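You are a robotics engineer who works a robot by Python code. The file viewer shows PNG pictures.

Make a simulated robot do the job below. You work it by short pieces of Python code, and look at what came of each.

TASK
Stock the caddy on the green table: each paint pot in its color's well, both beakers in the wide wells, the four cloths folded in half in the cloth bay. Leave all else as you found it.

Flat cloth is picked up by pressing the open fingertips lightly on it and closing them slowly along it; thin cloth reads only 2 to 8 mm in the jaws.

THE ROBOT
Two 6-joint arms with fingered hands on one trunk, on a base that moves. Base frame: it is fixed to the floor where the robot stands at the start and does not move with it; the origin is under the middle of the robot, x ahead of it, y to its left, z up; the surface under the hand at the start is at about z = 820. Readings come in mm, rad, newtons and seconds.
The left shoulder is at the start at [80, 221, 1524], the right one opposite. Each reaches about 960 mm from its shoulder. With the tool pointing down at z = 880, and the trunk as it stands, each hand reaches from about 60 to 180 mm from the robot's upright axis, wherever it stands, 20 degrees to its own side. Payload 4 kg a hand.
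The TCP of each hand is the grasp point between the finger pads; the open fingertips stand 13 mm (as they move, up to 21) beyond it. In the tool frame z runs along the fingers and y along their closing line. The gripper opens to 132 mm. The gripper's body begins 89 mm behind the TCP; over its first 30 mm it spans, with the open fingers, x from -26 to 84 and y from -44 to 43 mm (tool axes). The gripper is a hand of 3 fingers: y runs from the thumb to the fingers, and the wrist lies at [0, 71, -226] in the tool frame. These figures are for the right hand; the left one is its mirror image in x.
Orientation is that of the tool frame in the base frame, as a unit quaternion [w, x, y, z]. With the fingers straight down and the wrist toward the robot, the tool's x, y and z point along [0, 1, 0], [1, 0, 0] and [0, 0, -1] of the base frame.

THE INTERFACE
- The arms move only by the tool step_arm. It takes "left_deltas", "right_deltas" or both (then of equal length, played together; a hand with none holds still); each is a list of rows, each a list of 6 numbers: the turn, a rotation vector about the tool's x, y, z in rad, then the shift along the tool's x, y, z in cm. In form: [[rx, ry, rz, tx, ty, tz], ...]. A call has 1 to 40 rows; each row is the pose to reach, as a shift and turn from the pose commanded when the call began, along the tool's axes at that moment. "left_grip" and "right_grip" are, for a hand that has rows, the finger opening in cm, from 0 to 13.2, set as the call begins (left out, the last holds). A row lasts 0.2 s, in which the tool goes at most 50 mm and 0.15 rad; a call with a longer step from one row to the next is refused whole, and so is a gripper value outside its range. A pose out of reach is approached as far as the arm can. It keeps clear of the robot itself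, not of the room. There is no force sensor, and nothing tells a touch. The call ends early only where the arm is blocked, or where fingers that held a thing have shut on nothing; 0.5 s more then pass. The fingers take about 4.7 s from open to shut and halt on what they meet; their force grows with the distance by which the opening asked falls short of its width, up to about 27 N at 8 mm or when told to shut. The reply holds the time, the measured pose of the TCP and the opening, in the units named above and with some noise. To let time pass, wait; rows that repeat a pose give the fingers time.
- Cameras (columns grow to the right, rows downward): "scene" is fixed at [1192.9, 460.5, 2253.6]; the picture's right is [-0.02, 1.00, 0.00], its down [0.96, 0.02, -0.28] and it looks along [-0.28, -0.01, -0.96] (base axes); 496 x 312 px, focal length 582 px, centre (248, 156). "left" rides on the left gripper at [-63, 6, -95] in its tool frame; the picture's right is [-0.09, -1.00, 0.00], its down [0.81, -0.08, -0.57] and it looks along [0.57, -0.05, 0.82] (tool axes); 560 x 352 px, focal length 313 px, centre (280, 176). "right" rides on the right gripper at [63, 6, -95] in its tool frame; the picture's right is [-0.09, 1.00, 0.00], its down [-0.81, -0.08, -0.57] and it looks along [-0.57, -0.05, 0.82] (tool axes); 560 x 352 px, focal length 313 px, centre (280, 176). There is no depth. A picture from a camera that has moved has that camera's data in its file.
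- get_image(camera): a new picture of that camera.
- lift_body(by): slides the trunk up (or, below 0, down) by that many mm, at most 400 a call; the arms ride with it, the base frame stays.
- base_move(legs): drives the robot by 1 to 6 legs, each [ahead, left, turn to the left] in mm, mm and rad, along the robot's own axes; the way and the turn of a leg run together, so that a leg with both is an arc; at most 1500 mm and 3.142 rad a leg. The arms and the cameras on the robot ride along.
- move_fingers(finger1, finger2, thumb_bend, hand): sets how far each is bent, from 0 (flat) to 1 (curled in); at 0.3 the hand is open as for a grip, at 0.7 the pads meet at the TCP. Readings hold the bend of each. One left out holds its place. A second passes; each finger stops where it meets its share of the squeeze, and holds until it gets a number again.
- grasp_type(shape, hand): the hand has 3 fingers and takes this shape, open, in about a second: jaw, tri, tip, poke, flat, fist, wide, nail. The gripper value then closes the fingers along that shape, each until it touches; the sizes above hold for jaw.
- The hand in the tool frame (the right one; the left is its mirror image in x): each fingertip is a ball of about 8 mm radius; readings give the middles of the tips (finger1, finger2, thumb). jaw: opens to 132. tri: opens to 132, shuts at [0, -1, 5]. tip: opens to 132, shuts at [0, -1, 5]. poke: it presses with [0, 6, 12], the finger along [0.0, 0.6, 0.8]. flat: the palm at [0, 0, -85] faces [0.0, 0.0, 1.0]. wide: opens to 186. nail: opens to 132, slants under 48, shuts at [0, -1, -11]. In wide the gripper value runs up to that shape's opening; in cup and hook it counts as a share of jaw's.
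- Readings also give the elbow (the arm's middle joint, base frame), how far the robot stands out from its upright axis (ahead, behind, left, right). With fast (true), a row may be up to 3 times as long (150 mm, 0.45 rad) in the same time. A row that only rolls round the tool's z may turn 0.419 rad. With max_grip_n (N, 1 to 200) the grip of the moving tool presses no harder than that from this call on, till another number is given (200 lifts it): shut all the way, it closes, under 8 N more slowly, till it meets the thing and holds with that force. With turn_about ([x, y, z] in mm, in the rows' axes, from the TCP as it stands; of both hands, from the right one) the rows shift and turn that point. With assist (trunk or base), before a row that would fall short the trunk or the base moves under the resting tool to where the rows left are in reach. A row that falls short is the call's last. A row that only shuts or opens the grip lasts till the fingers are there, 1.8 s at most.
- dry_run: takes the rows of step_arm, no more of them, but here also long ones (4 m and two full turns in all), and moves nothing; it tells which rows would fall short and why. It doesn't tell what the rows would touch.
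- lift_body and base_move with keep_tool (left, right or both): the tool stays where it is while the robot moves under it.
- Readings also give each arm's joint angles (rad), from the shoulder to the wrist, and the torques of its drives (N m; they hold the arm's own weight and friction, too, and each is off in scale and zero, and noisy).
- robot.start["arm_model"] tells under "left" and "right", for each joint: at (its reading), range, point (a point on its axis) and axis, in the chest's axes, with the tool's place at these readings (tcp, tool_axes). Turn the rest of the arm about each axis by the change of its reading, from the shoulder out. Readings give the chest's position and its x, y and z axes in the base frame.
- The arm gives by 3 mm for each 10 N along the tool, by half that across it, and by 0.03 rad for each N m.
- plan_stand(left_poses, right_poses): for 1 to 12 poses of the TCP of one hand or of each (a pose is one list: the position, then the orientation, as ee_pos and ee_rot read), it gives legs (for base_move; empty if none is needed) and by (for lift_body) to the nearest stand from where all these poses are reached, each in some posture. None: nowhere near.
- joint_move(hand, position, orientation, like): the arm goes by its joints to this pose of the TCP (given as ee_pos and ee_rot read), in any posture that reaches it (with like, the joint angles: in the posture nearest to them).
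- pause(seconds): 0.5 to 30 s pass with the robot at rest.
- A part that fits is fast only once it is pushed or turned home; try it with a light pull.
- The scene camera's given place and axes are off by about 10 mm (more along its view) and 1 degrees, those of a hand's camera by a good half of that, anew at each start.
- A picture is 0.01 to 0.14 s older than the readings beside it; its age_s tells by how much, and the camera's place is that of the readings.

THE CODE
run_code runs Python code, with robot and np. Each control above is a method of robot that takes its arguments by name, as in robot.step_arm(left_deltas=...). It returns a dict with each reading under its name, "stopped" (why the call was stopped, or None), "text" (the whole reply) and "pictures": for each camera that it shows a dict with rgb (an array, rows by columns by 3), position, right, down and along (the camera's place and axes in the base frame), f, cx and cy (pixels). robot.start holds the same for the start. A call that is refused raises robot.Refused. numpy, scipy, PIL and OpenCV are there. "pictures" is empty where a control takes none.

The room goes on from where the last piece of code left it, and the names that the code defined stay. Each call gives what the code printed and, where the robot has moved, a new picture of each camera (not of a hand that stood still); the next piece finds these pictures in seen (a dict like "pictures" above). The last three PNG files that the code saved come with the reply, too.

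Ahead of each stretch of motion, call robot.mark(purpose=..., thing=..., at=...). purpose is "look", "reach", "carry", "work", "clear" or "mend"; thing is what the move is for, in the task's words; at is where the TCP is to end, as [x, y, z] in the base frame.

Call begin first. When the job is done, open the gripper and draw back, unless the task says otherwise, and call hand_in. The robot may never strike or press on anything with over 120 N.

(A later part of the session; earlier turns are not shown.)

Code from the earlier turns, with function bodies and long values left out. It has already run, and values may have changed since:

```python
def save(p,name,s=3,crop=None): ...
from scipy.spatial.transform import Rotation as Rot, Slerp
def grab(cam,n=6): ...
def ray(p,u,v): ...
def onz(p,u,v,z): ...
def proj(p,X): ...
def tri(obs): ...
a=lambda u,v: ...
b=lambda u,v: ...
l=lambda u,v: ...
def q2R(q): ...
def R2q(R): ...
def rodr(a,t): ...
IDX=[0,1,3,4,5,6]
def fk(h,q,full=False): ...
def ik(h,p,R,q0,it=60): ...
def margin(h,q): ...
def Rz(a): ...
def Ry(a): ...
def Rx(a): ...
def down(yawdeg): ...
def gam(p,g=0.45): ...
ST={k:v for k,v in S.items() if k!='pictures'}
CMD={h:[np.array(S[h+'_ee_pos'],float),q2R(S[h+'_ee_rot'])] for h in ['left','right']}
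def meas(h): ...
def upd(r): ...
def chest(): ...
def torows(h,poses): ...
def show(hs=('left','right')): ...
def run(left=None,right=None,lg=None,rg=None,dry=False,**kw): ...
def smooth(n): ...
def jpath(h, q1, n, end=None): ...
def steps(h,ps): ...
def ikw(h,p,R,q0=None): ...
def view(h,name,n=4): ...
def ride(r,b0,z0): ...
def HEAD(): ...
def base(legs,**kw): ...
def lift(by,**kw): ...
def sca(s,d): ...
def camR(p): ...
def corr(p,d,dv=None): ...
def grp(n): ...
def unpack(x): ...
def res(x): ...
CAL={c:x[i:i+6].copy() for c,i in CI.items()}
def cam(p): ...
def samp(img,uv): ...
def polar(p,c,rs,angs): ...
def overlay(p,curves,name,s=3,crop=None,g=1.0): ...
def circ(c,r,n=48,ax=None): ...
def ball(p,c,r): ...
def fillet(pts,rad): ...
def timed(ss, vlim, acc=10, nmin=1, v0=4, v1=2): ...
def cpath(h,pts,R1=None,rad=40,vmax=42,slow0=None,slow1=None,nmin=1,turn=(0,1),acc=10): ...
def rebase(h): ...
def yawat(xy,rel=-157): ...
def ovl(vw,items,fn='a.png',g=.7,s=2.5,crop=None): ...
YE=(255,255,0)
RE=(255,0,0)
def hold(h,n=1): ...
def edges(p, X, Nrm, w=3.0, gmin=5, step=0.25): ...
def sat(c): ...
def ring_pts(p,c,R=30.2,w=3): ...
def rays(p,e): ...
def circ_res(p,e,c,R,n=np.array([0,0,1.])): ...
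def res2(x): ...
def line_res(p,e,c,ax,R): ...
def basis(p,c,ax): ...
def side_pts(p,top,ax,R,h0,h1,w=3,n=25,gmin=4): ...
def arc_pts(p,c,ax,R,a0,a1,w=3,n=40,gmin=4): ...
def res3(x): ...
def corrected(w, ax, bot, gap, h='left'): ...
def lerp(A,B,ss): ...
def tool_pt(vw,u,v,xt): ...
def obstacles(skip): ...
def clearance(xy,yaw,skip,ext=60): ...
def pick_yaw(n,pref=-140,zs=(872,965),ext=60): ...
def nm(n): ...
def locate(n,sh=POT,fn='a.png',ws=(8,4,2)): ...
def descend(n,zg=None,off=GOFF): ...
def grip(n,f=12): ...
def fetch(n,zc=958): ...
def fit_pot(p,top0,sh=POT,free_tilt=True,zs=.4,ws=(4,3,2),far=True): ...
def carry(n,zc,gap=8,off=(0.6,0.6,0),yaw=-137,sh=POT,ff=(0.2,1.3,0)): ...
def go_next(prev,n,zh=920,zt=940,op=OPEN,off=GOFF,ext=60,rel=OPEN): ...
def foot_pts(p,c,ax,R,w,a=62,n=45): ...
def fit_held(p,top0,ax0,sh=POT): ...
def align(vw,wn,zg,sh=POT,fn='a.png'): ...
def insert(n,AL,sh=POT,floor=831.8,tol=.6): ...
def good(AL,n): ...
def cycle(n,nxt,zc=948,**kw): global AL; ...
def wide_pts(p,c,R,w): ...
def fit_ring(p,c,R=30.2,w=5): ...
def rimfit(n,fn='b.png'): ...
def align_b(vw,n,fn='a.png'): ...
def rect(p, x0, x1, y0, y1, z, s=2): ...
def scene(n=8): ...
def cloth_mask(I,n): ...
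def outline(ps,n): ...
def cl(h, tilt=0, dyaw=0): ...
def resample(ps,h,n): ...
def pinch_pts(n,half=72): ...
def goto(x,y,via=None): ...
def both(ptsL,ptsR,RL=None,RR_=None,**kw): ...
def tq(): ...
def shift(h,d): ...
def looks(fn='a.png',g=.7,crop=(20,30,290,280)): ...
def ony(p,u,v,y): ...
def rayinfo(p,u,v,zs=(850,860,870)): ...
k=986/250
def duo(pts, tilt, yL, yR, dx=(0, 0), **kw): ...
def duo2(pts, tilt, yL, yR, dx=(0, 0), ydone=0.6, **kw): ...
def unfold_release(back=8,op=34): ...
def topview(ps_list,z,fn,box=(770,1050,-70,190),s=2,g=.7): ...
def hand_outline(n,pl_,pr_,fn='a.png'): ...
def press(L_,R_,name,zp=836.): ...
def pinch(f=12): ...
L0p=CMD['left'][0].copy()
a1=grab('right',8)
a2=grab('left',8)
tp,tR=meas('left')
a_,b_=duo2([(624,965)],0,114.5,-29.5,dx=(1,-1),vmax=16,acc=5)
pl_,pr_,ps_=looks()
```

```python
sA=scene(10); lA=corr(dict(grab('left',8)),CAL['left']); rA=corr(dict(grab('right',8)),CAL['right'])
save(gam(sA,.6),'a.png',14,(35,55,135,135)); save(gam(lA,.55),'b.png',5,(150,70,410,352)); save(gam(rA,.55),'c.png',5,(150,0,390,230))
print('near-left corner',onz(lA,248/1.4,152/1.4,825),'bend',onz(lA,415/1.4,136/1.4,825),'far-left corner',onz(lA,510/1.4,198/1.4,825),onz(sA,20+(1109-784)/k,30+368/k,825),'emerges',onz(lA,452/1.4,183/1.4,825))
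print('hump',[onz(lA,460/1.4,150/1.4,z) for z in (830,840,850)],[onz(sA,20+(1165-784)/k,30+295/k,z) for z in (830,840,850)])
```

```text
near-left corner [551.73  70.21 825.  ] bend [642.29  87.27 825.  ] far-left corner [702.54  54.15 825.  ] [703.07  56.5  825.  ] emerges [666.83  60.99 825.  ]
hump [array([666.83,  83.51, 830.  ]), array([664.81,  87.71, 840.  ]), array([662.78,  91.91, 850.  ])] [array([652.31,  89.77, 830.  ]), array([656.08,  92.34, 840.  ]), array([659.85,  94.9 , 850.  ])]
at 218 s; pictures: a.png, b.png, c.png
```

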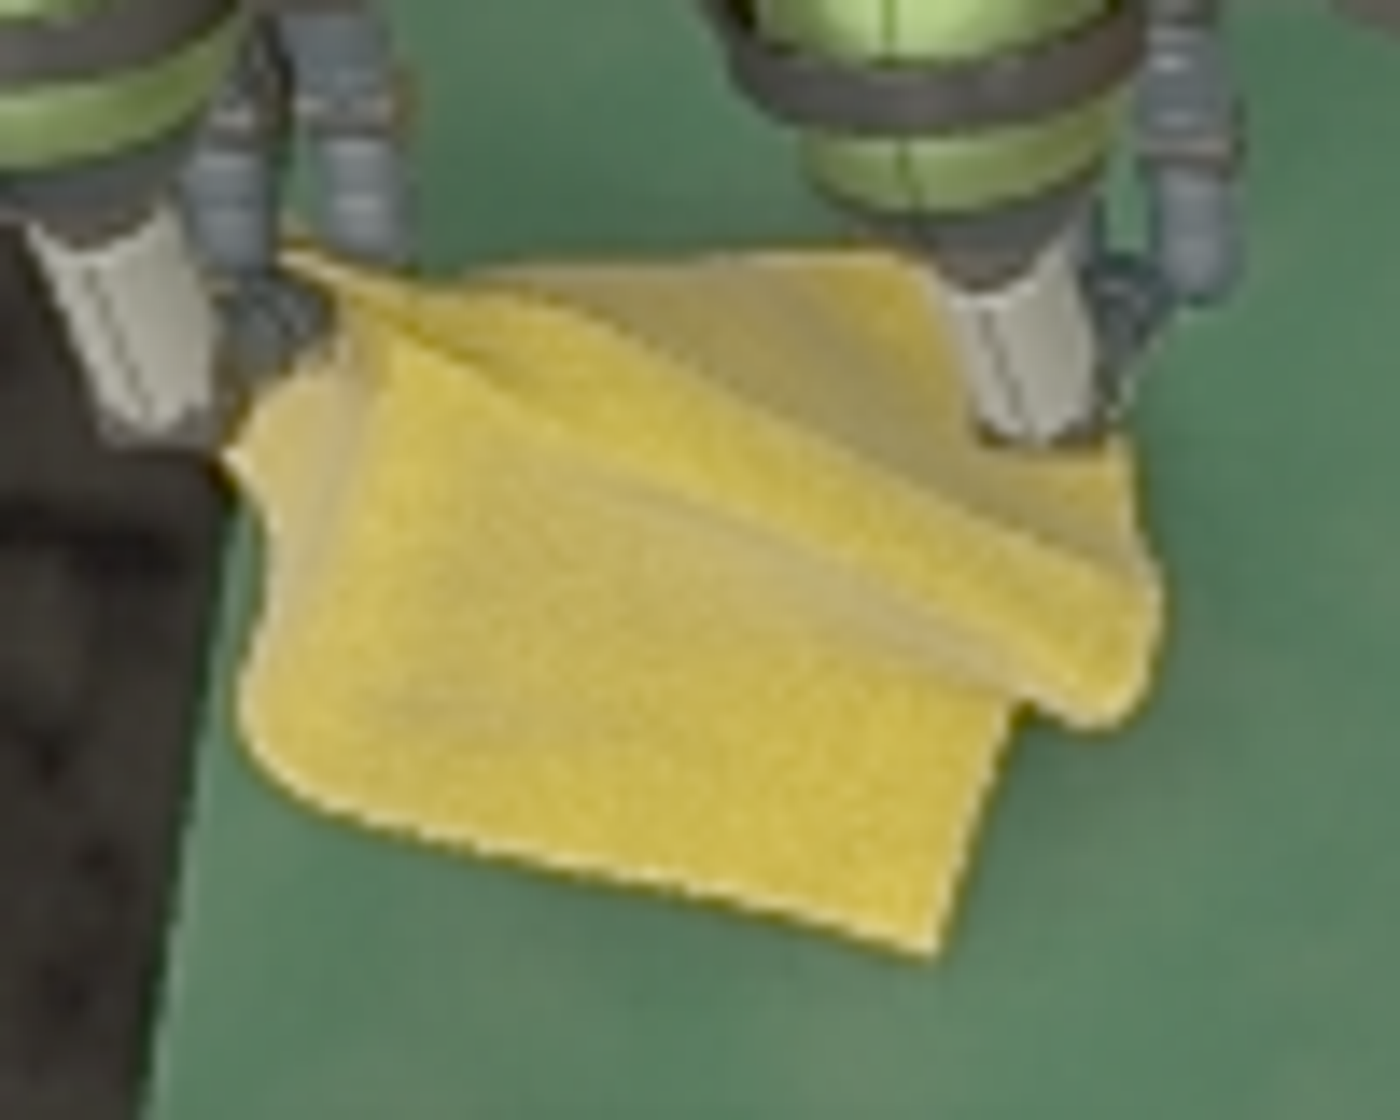

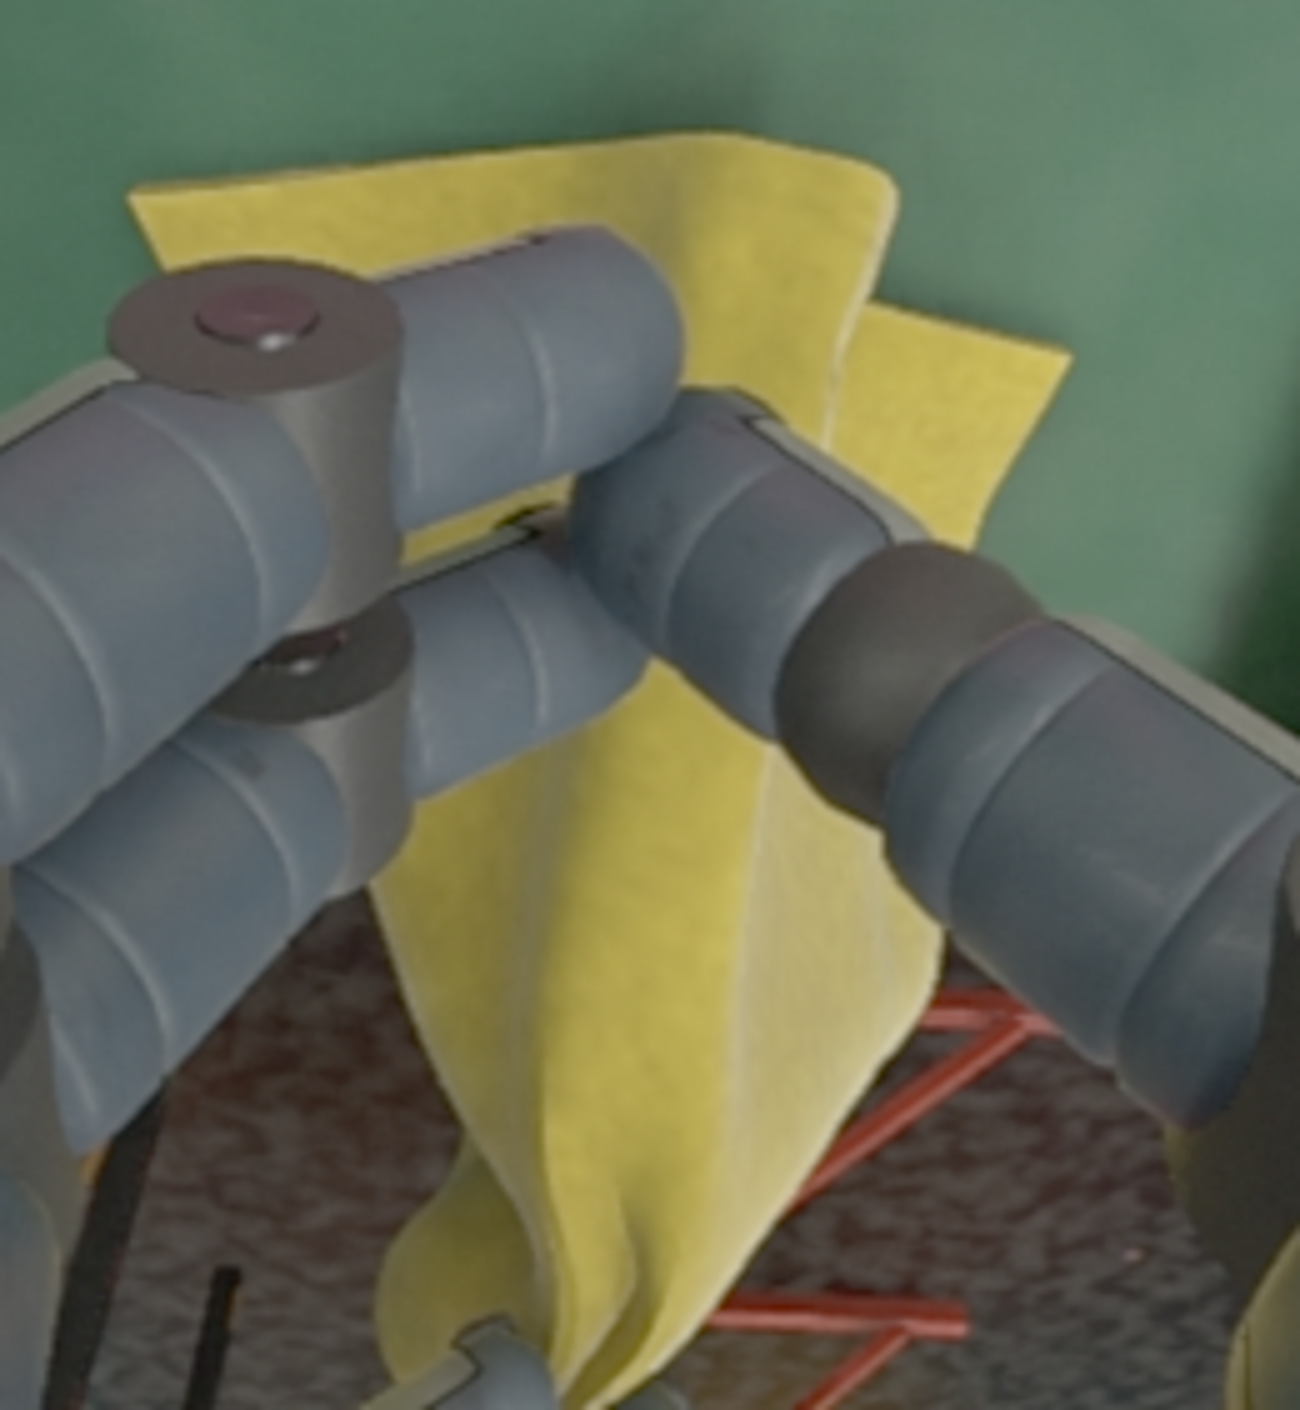

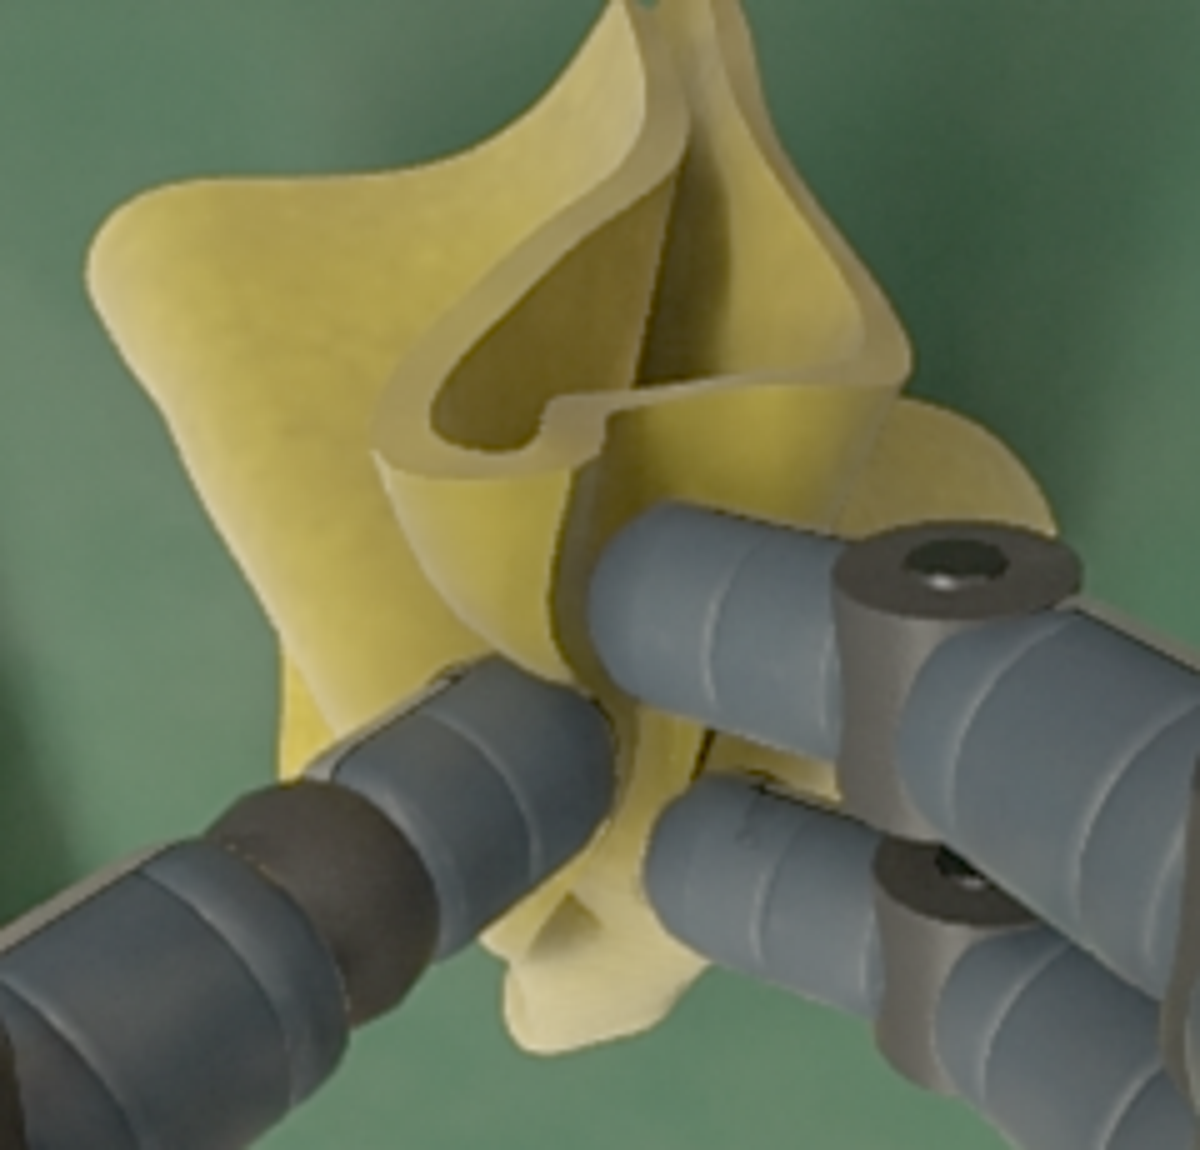

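```python
sp=lambda u,v:(35+u/14,55+v/14); lp=lambda u,v:(150+u/5,70+v/5); rp=lambda u,v:(150+u/5,v/5)
print('crest end',tri([(sA,*sp(1150,650)),(lA,*lp(830,160)),(rA,*rp(560,1050))]))
print('crest end2',tri([(sA,*sp(1110,725)),(lA,*lp(897,190)),(rA,*rp(510,1020))]))
def plane(p,a_,b_):
    n=np.cross(ray(p,*a_),ray(p,*b_)); n/=np.linalg.norm(n); return n,n@p['position']
def line_at(pa,pb,y):
    return np.linalg.solve(np.array([pa[0],pb[0],[0,1,0]]),[pa[1],pb[1],y])
for nm_,sa,la in [('far side',(sp(1060,722),sp(520,440)),(lp(890,230),lp(737,1000))),('near side',(sp(1130,565),sp(600,325)),(lp(700,200),lp(560,900)))]:
    print(nm_,[line_at(plane(sA,*sa),plane(lA,*la),y).round() for y in (90,70,40,0)])
Rm=Rz(np.radians(-8))@Rx(np.radians(-32))@down(180); print(Rm)
G=np.array([652,74,858.])
for d in (0,50):
    q,e=ikw('left',G-Rm[:,2]*d,Rm); print(q[IDX],e)
```

```text
crest end (array([652.74,  95.59, 852.19]), [np.float64(0.5340207600727719), np.float64(0.8787898776847067), np.float64(1.08527998115185)])
crest end2 (array([663.62,  89.82, 847.59]), [np.float64(0.5500577492746477), np.float64(0.8718858892369447), np.float64(1.5991505140809732)])
far side [array([667.,  90., 836.]), array([662.,  70., 857.]), array([655.,  40., 890.]), array([646.,   0., 933.])]
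near side [array([636.,  90., 858.]), array([633.,  70., 876.]), array([627.,  40., 903.]), array([620.,   0., 938.])]
[[-0.12 -0.99 -0.07]
 [-0.84  0.14 -0.52]
 [ 0.53 -0.   -0.85]]
[-0.24  0.02  2.    0.38 -1.24 -2.82] 5.326595630035446e-06
[-0.17  0.06  2.09  0.41 -1.38 -2.83] 4.148531836686936e-06
at 218 s; pictures: none, as the robot has not moved
```

```python
Rm=Rz(np.radians(-6))@Rx(np.radians(-33))@down(180); G=np.array([649,71,859.])
rebase('left'); pre=G-Rm[:,2]*45
a_=cpath('left',[G-Rm[:,2]*75,pre],Rm,rad=15,nmin=9,turn=(0,.9))
r=run(a_,dry=True)
if 'every row' in r['text']:
    robot.mark(purpose='mend',thing='yellow cloth',at=[float(v) for v in G])
    run(a_,lg=46); show()
    pl_,pr_,ps_=looks()
    overlay(pl_,[(np.linspace([652.7,95.6,852],[628,-29,962],30),RE),(G[None],YE),(np.linspace([667,90,836],[655,40,890],10),(0,255,255)),(np.linspace([636,90,858],[627,40,903],10),(0,255,255))],'b.png',2.5,g=.6)
```

```text
every row is in reach
left fingertips at the last pose, as now bent (base frame): [[647.0, 103.0, 886.0], [646.0, 83.0, 899.0], [657.0, 94.0, 895.0]]
left pos [651.5  95.9 896.1] err [-0.06  0.53 -0.64] roterr(mrad) [ 3. -1. -3.] open 45.5 q [-0.18  0.02  2.11  0.39 -1.35 -2.79]
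right pos [623.1 -29.4 964.4] err [ 0.1  0.1 -0.6] roterr(mrad) [  1.  -4. -11.] open 6.2 q [-0.38  0.14  2.35 -0.26 -1.81 -2.89]
t 220.6 base [159.7, 66.9, 0.006] chest [166.5, 66.0, 1308.6]
at 221 s; pictures: scene, left, a.png, b.png
```

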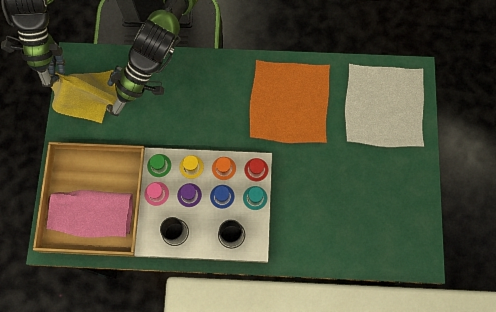

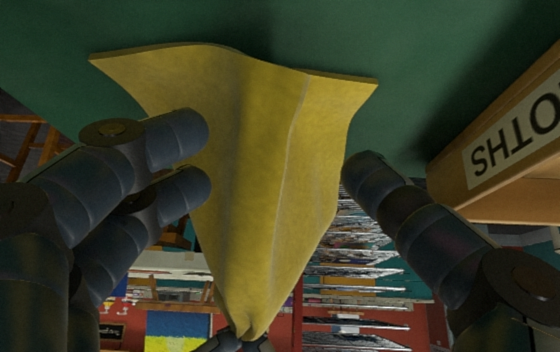

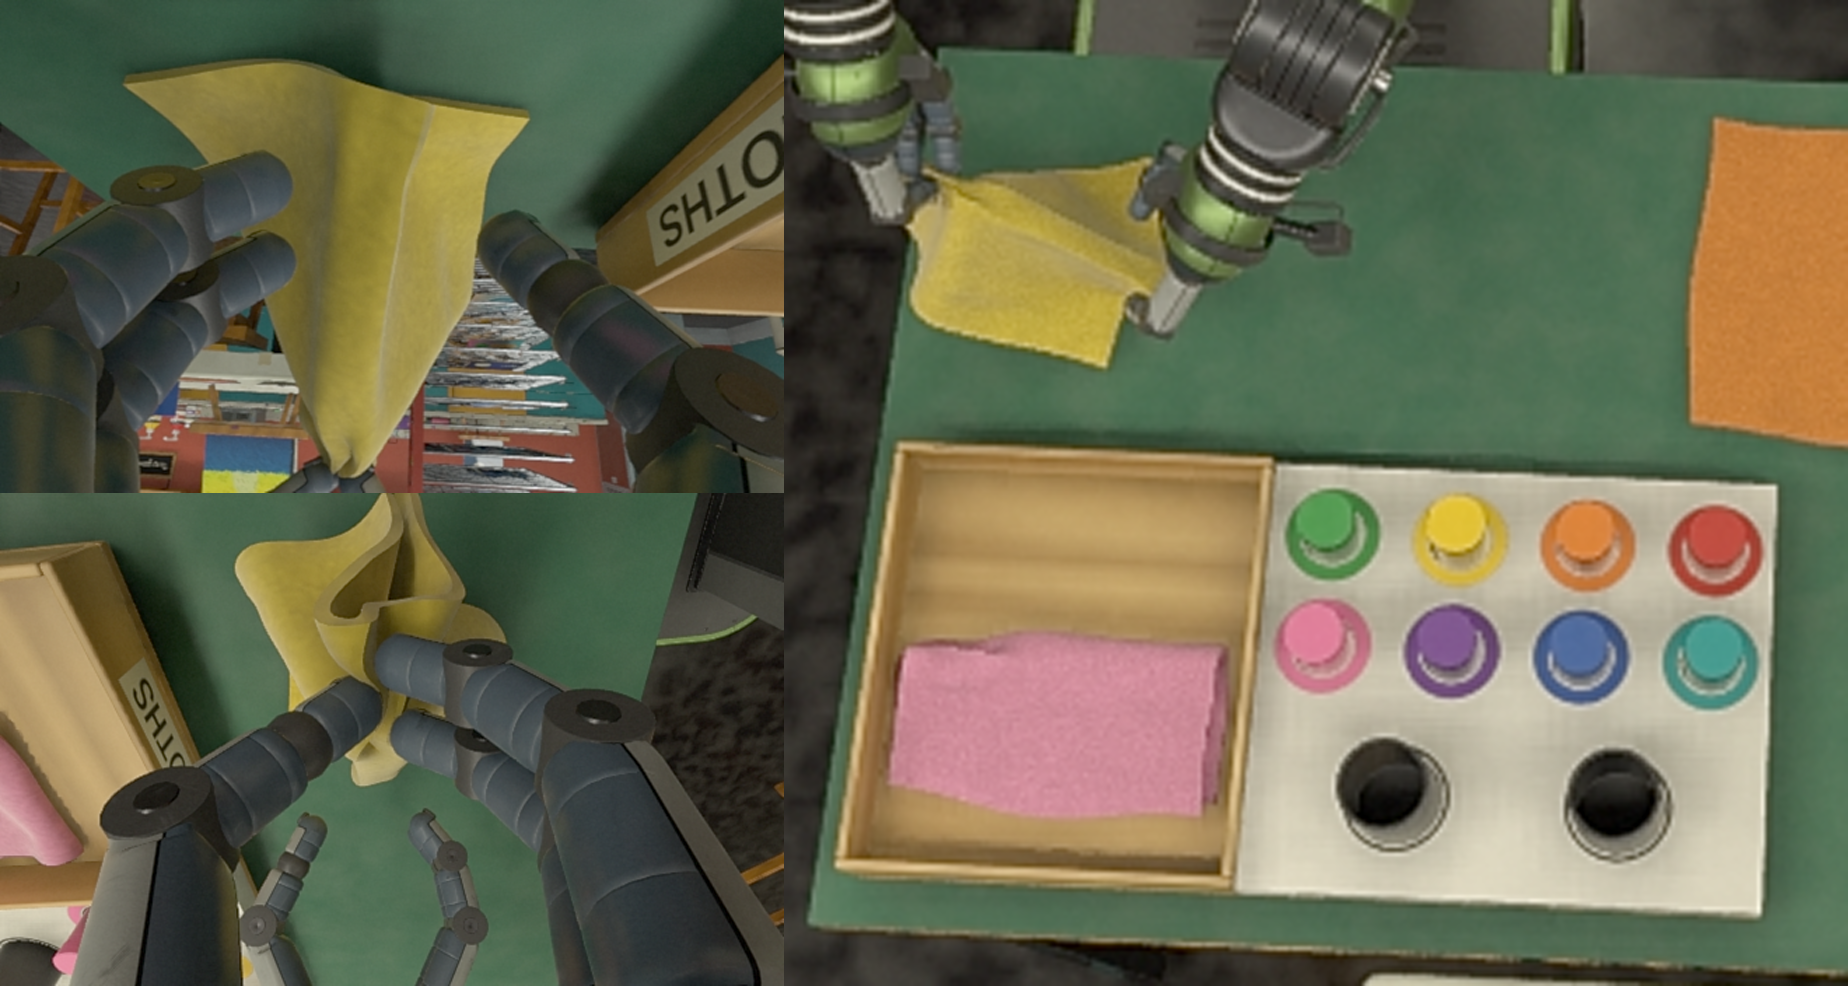

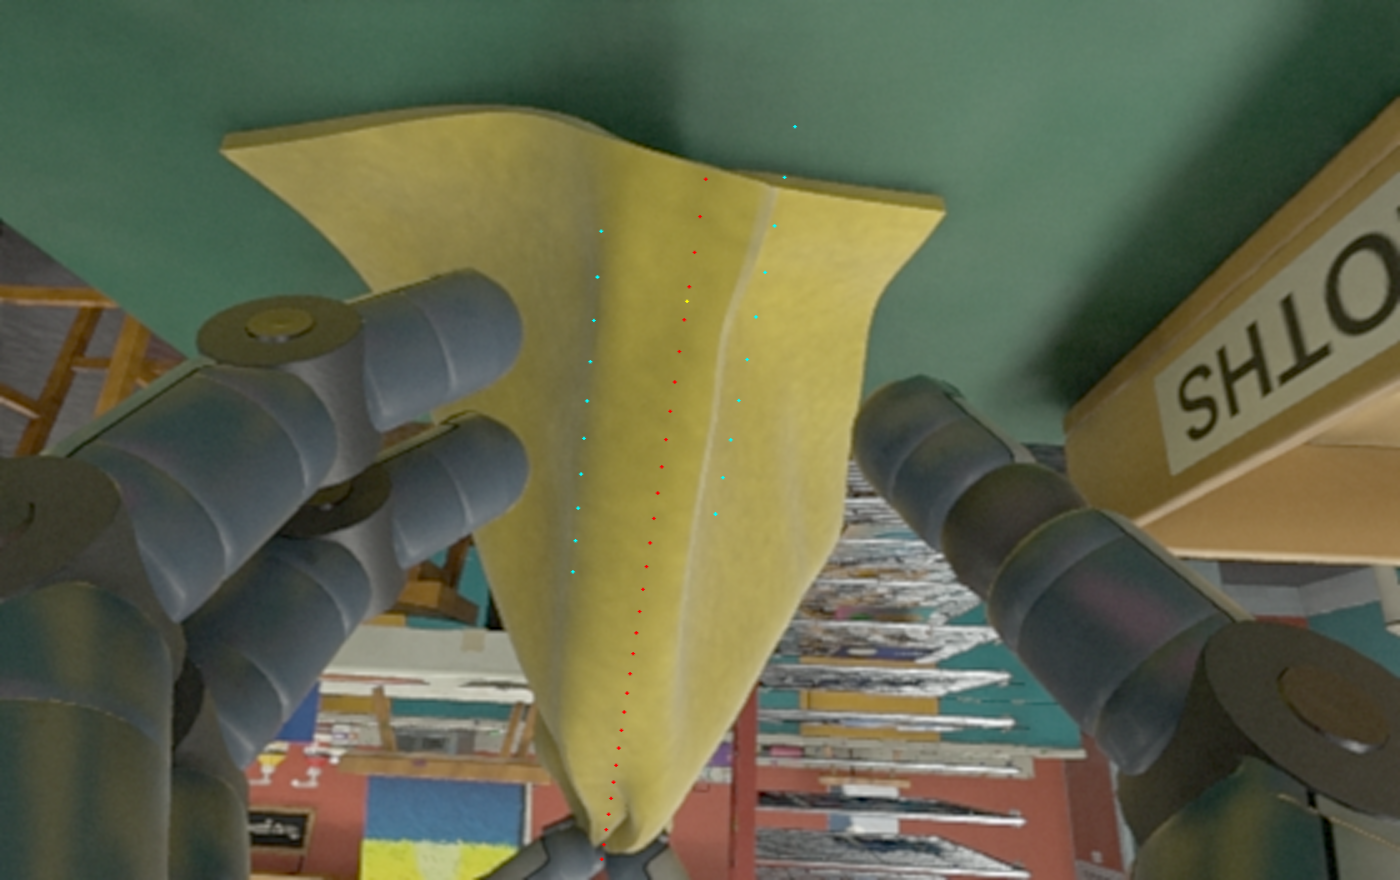

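```python
G=np.array([648,69.5,856.5]); rebase('left')
run(cpath('left',[G],vmax=12)); _=looks('b.png')
run(hold('left',2),lg=0,max_grip_n=20); show(); print(ST['left_fingertips'],ST['right_fingertips'])
pl_,pr_,ps_=looks()
```

```text
left pos [647.8  69.1 857.2] err [-0.2 -0.4  0.7] roterr(mrad) [ 3. -1. -3.] open 0.0 q [-0.26 -0.01  2.03  0.35 -1.22 -2.77]
right pos [623.1 -29.4 964.4] err [ 0.1  0.1 -0.6] roterr(mrad) [  1.  -4. -11.] open 6.2 q [-0.38  0.14  2.35 -0.26 -1.81 -2.89]
t 224.8 base [159.7, 66.9, 0.006] chest [166.3, 66.0, 1308.6]
[[-12.0, 6.5, 5.6], [11.9, 6.7, 6.7], [0.0, -9.6, 5.5]] [[12.6, 1.3, 5.8], [-11.9, 4.1, 2.3], [0.2, -14.4, 3.2]]
at 225 s; pictures: scene, left, b.png, a.png
```

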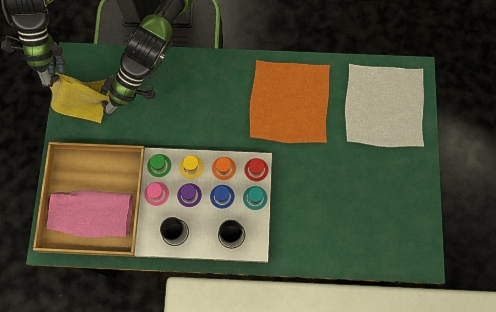

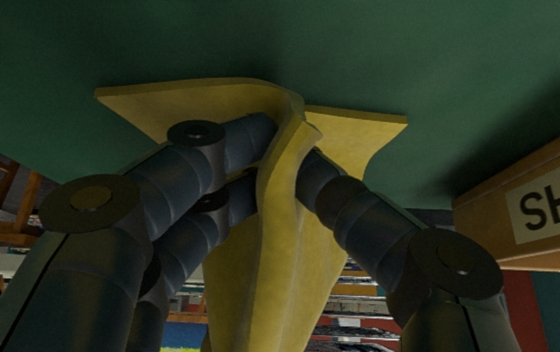

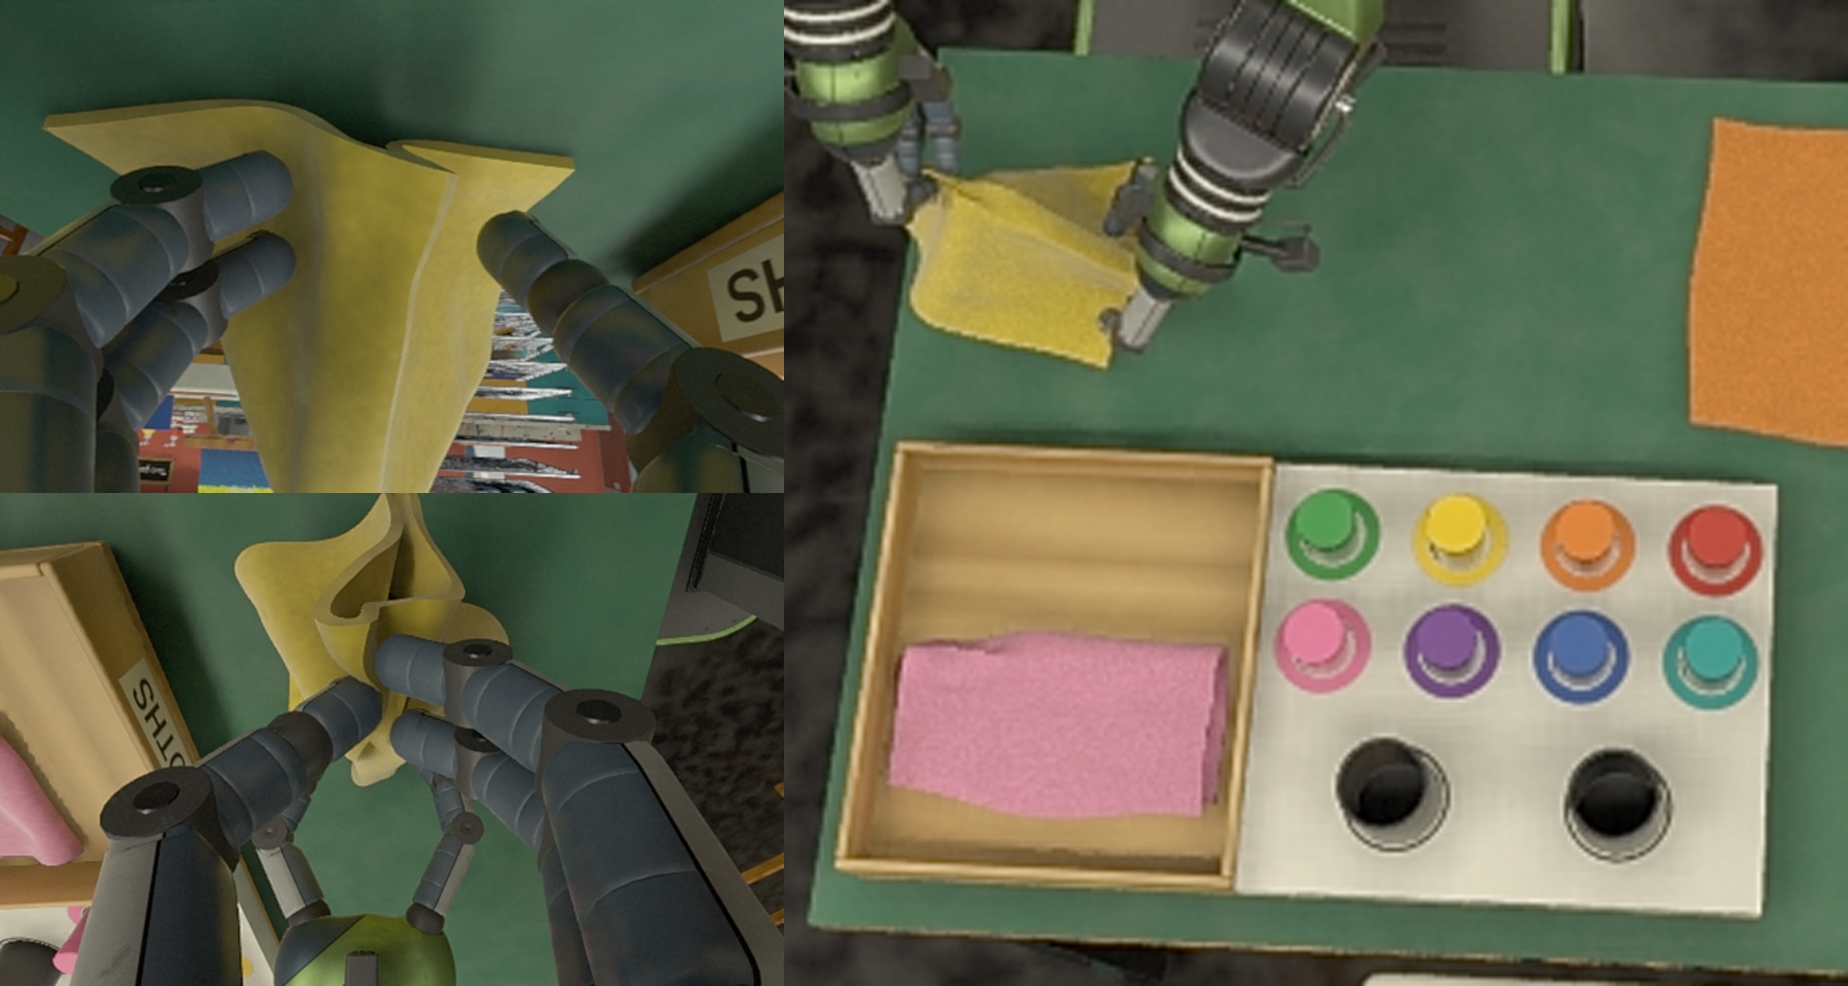

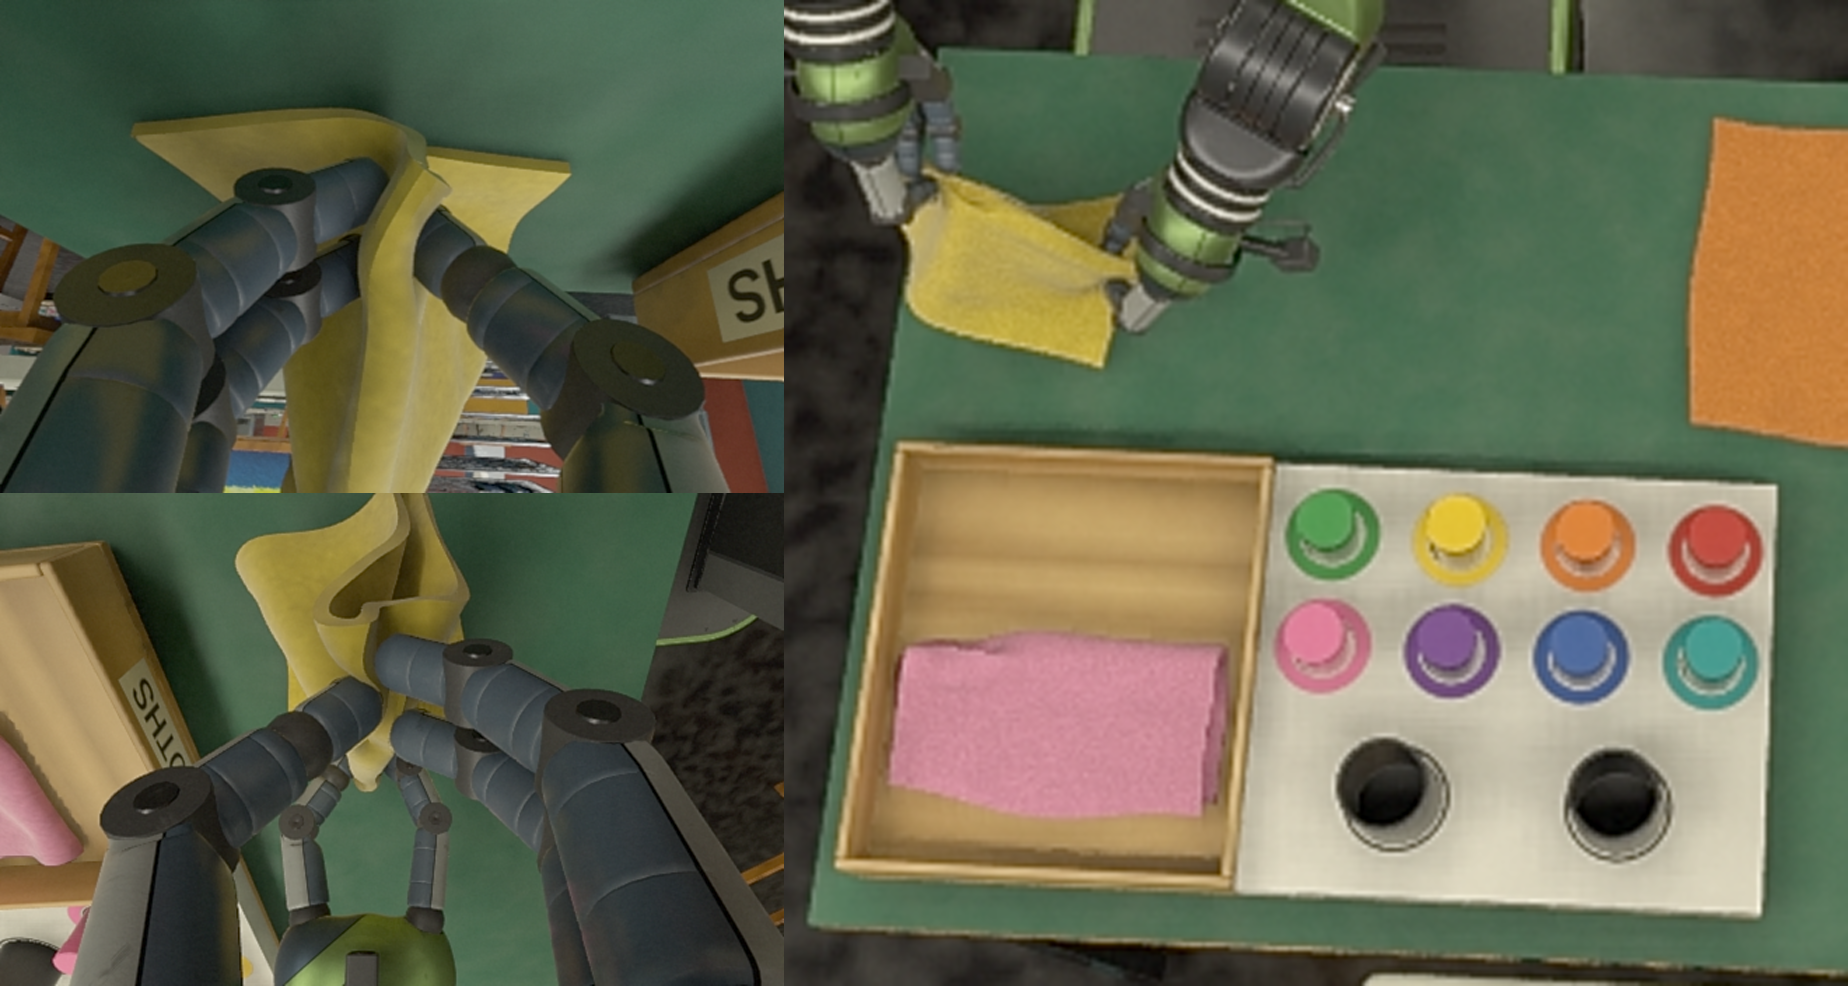

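```python
rebase('left'); c0=meas('right')[0]; A=tuple(CMD['left']); v0=A[0]-c0; d0=np.linalg.norm(v0); v1=np.array([2,146,-5.]); d1=np.linalg.norm(v1); print(d0)
rv=Rot.from_matrix(cl('left')@A[1].T).as_rotvec(); a_=[]
for s in smooth(11):
    v=v0/d0*(1-s)+v1/d1*s; v=v/np.linalg.norm(v)*(d0*(1-s)+d1*s-3*np.sin(np.pi*s)); a_.append((c0+v,Rot.from_rotvec(rv*s).as_matrix()@A[1]))
r=run(a_,dry=True)
if 'every row' in r['text']:
    robot.mark(purpose='mend',thing='yellow cloth',at=[float(v) for v in a_[-1][0]])
    run(a_); show(); print(ST['left_fingertips'],ST['right_fingertips'])
    pl_,pr_,ps_=looks()
```

```text
147.66238519000018
every row is in reach
left fingertips at the last pose, as now bent (base frame): [[619.0, 129.0, 953.0], [619.0, 105.0, 952.0], [636.0, 116.0, 954.0]]
left pos [625.7 116.5 959.5] err [ 0.6 -0.1  0.1] roterr(mrad) [-3.  3. -6.] open 0.0 q [-0.51  0.19  2.26 -0.32 -1.8  -2.82]
right pos [623.1 -29.6 964.5] err [ 0.1 -0.1 -0.5] roterr(mrad) [  1.  -4. -11.] open 6.2 q [-0.38  0.14  2.35 -0.26 -1.81 -2.89]
t 227.5 base [159.7, 66.9, 0.006] chest [166.5, 65.6, 1308.6]
[[-12.0, 6.5, 5.6], [11.9, 6.7, 6.7], [-0.2, -9.1, 4.8]] [[12.6, 1.3, 5.8], [-11.9, 4.1, 2.3], [0.2, -14.4, 3.2]]
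at 228 s; pictures: scene, left, a.png
```

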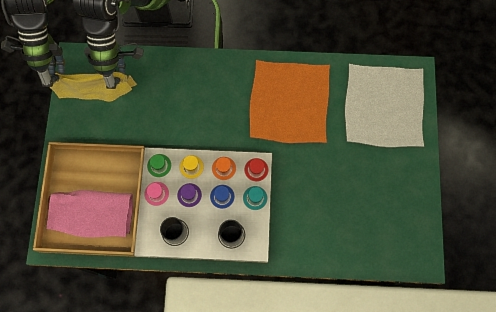

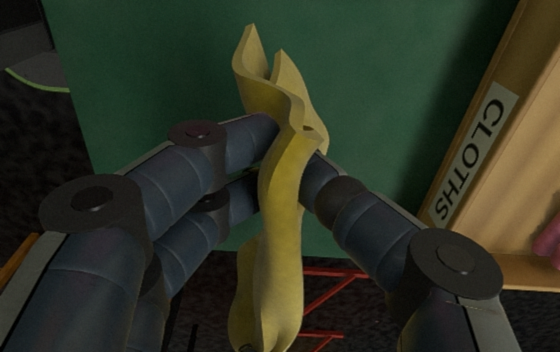

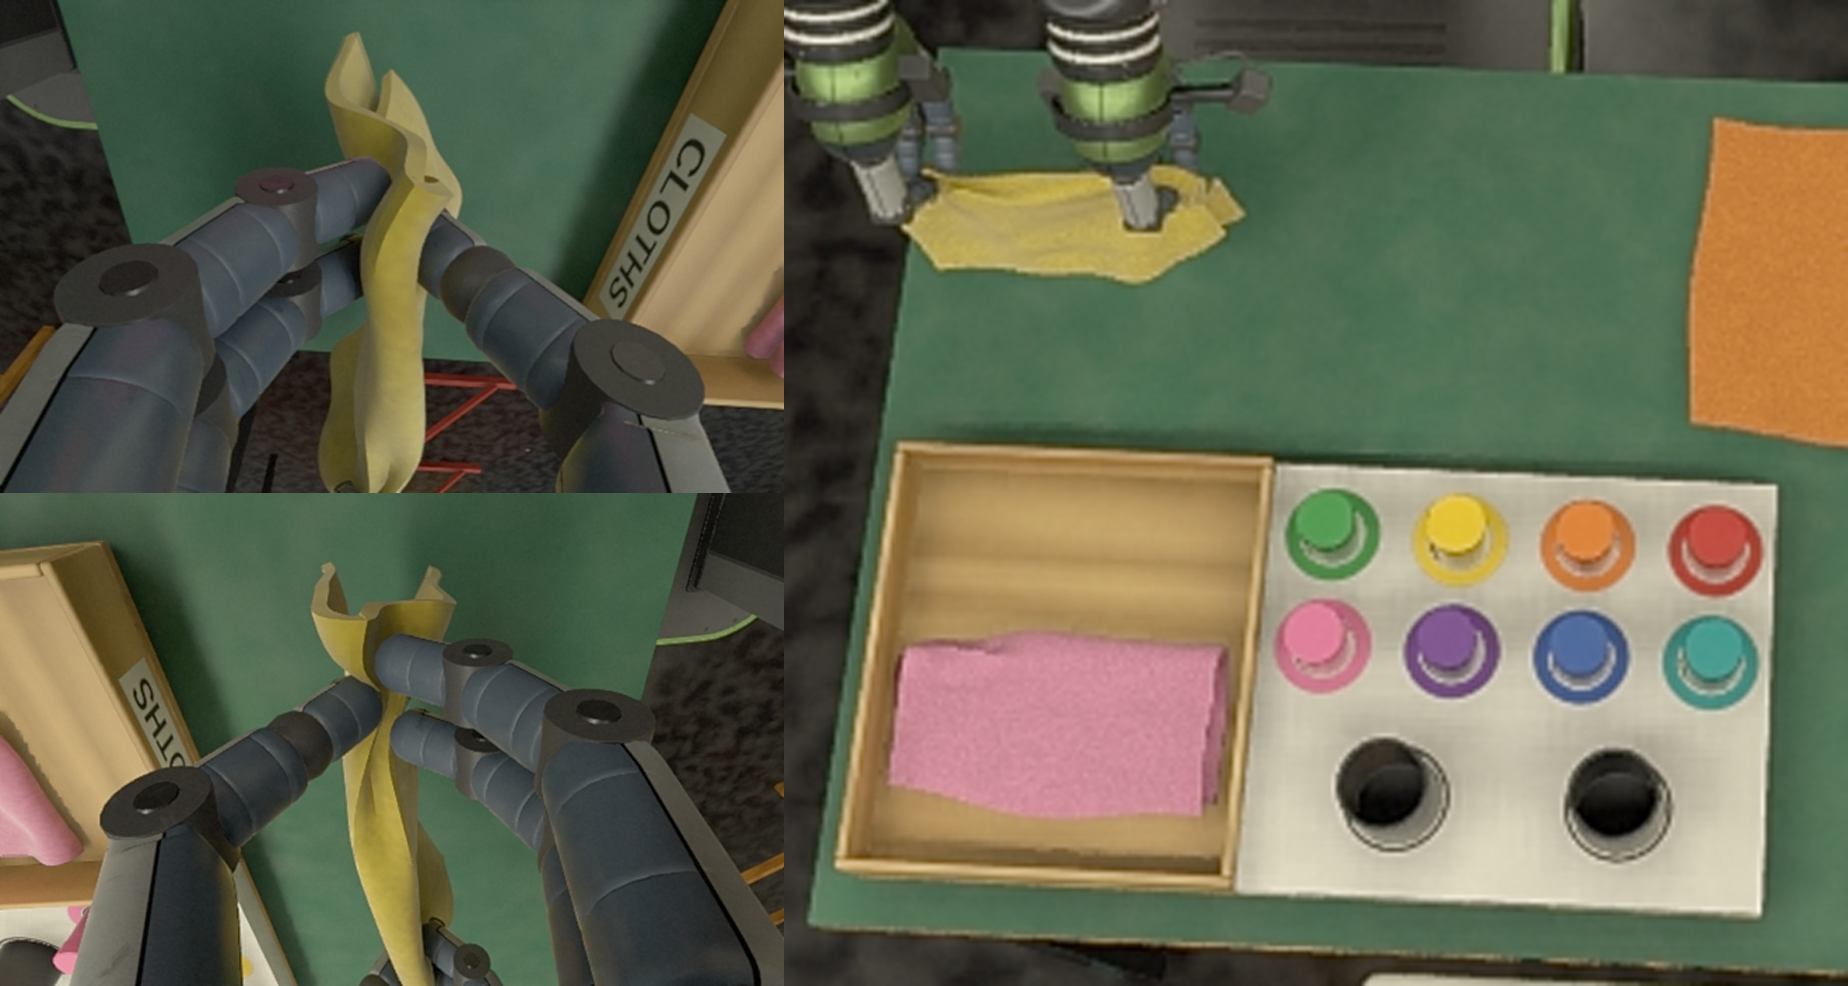

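```python
cs=lambda u,v:(20+(u-784)/k,30+v/k); cL=lambda u,v:(u/1.4,v/1.4); cR=lambda u,v:(u/1.4,(v-493)/1.4)
print('L near',tri([(ps_,*cs(1245,214)),(pl_,*cL(354,35))]))
print('L far',tri([(ps_,*cs(1227,233)),(pl_,*cL(392,72))]))
print('R far',tri([(ps_,*cs(938,268)),(pr_,*cR(327,566))]))
print('R near',rayinfo(pr_,*cR(434,568),zs=(850,860,870,880)))
print('bulge',tri([(ps_,*cs(1140,283)),(pl_,*cL(462,195))]))
sA=scene(10); save(gam(sA,.6),'a.png',13,(35,55,145,115))
lA=corr(dict(grab('left',6)),CAL['left']); save(gam(lA,.55),'b.png',5,(190,0,370,200))
```

```text
L near (array([611.93, 147.71, 876.33]), [np.float64(0.17507536751336042), np.float64(0.9928340379228551)])
L far (array([626.4 , 137.35, 878.63]), [np.float64(0.32819087096451827), np.float64(1.7290021475651298)])
R far (array([652.16, -48.42, 868.75]), [np.float64(0.6199428831331381), np.float64(2.743107696568992)])
R near [array([604., -37., 850.]), array([604., -40., 860.]), array([605., -42., 870.]), array([606., -45., 880.])]
bulge (array([661.71,  84.93, 874.25]), [np.float64(0.3224375701247431), np.float64(1.2945284444850125)])
at 228 s; pictures: a.png, b.png
```

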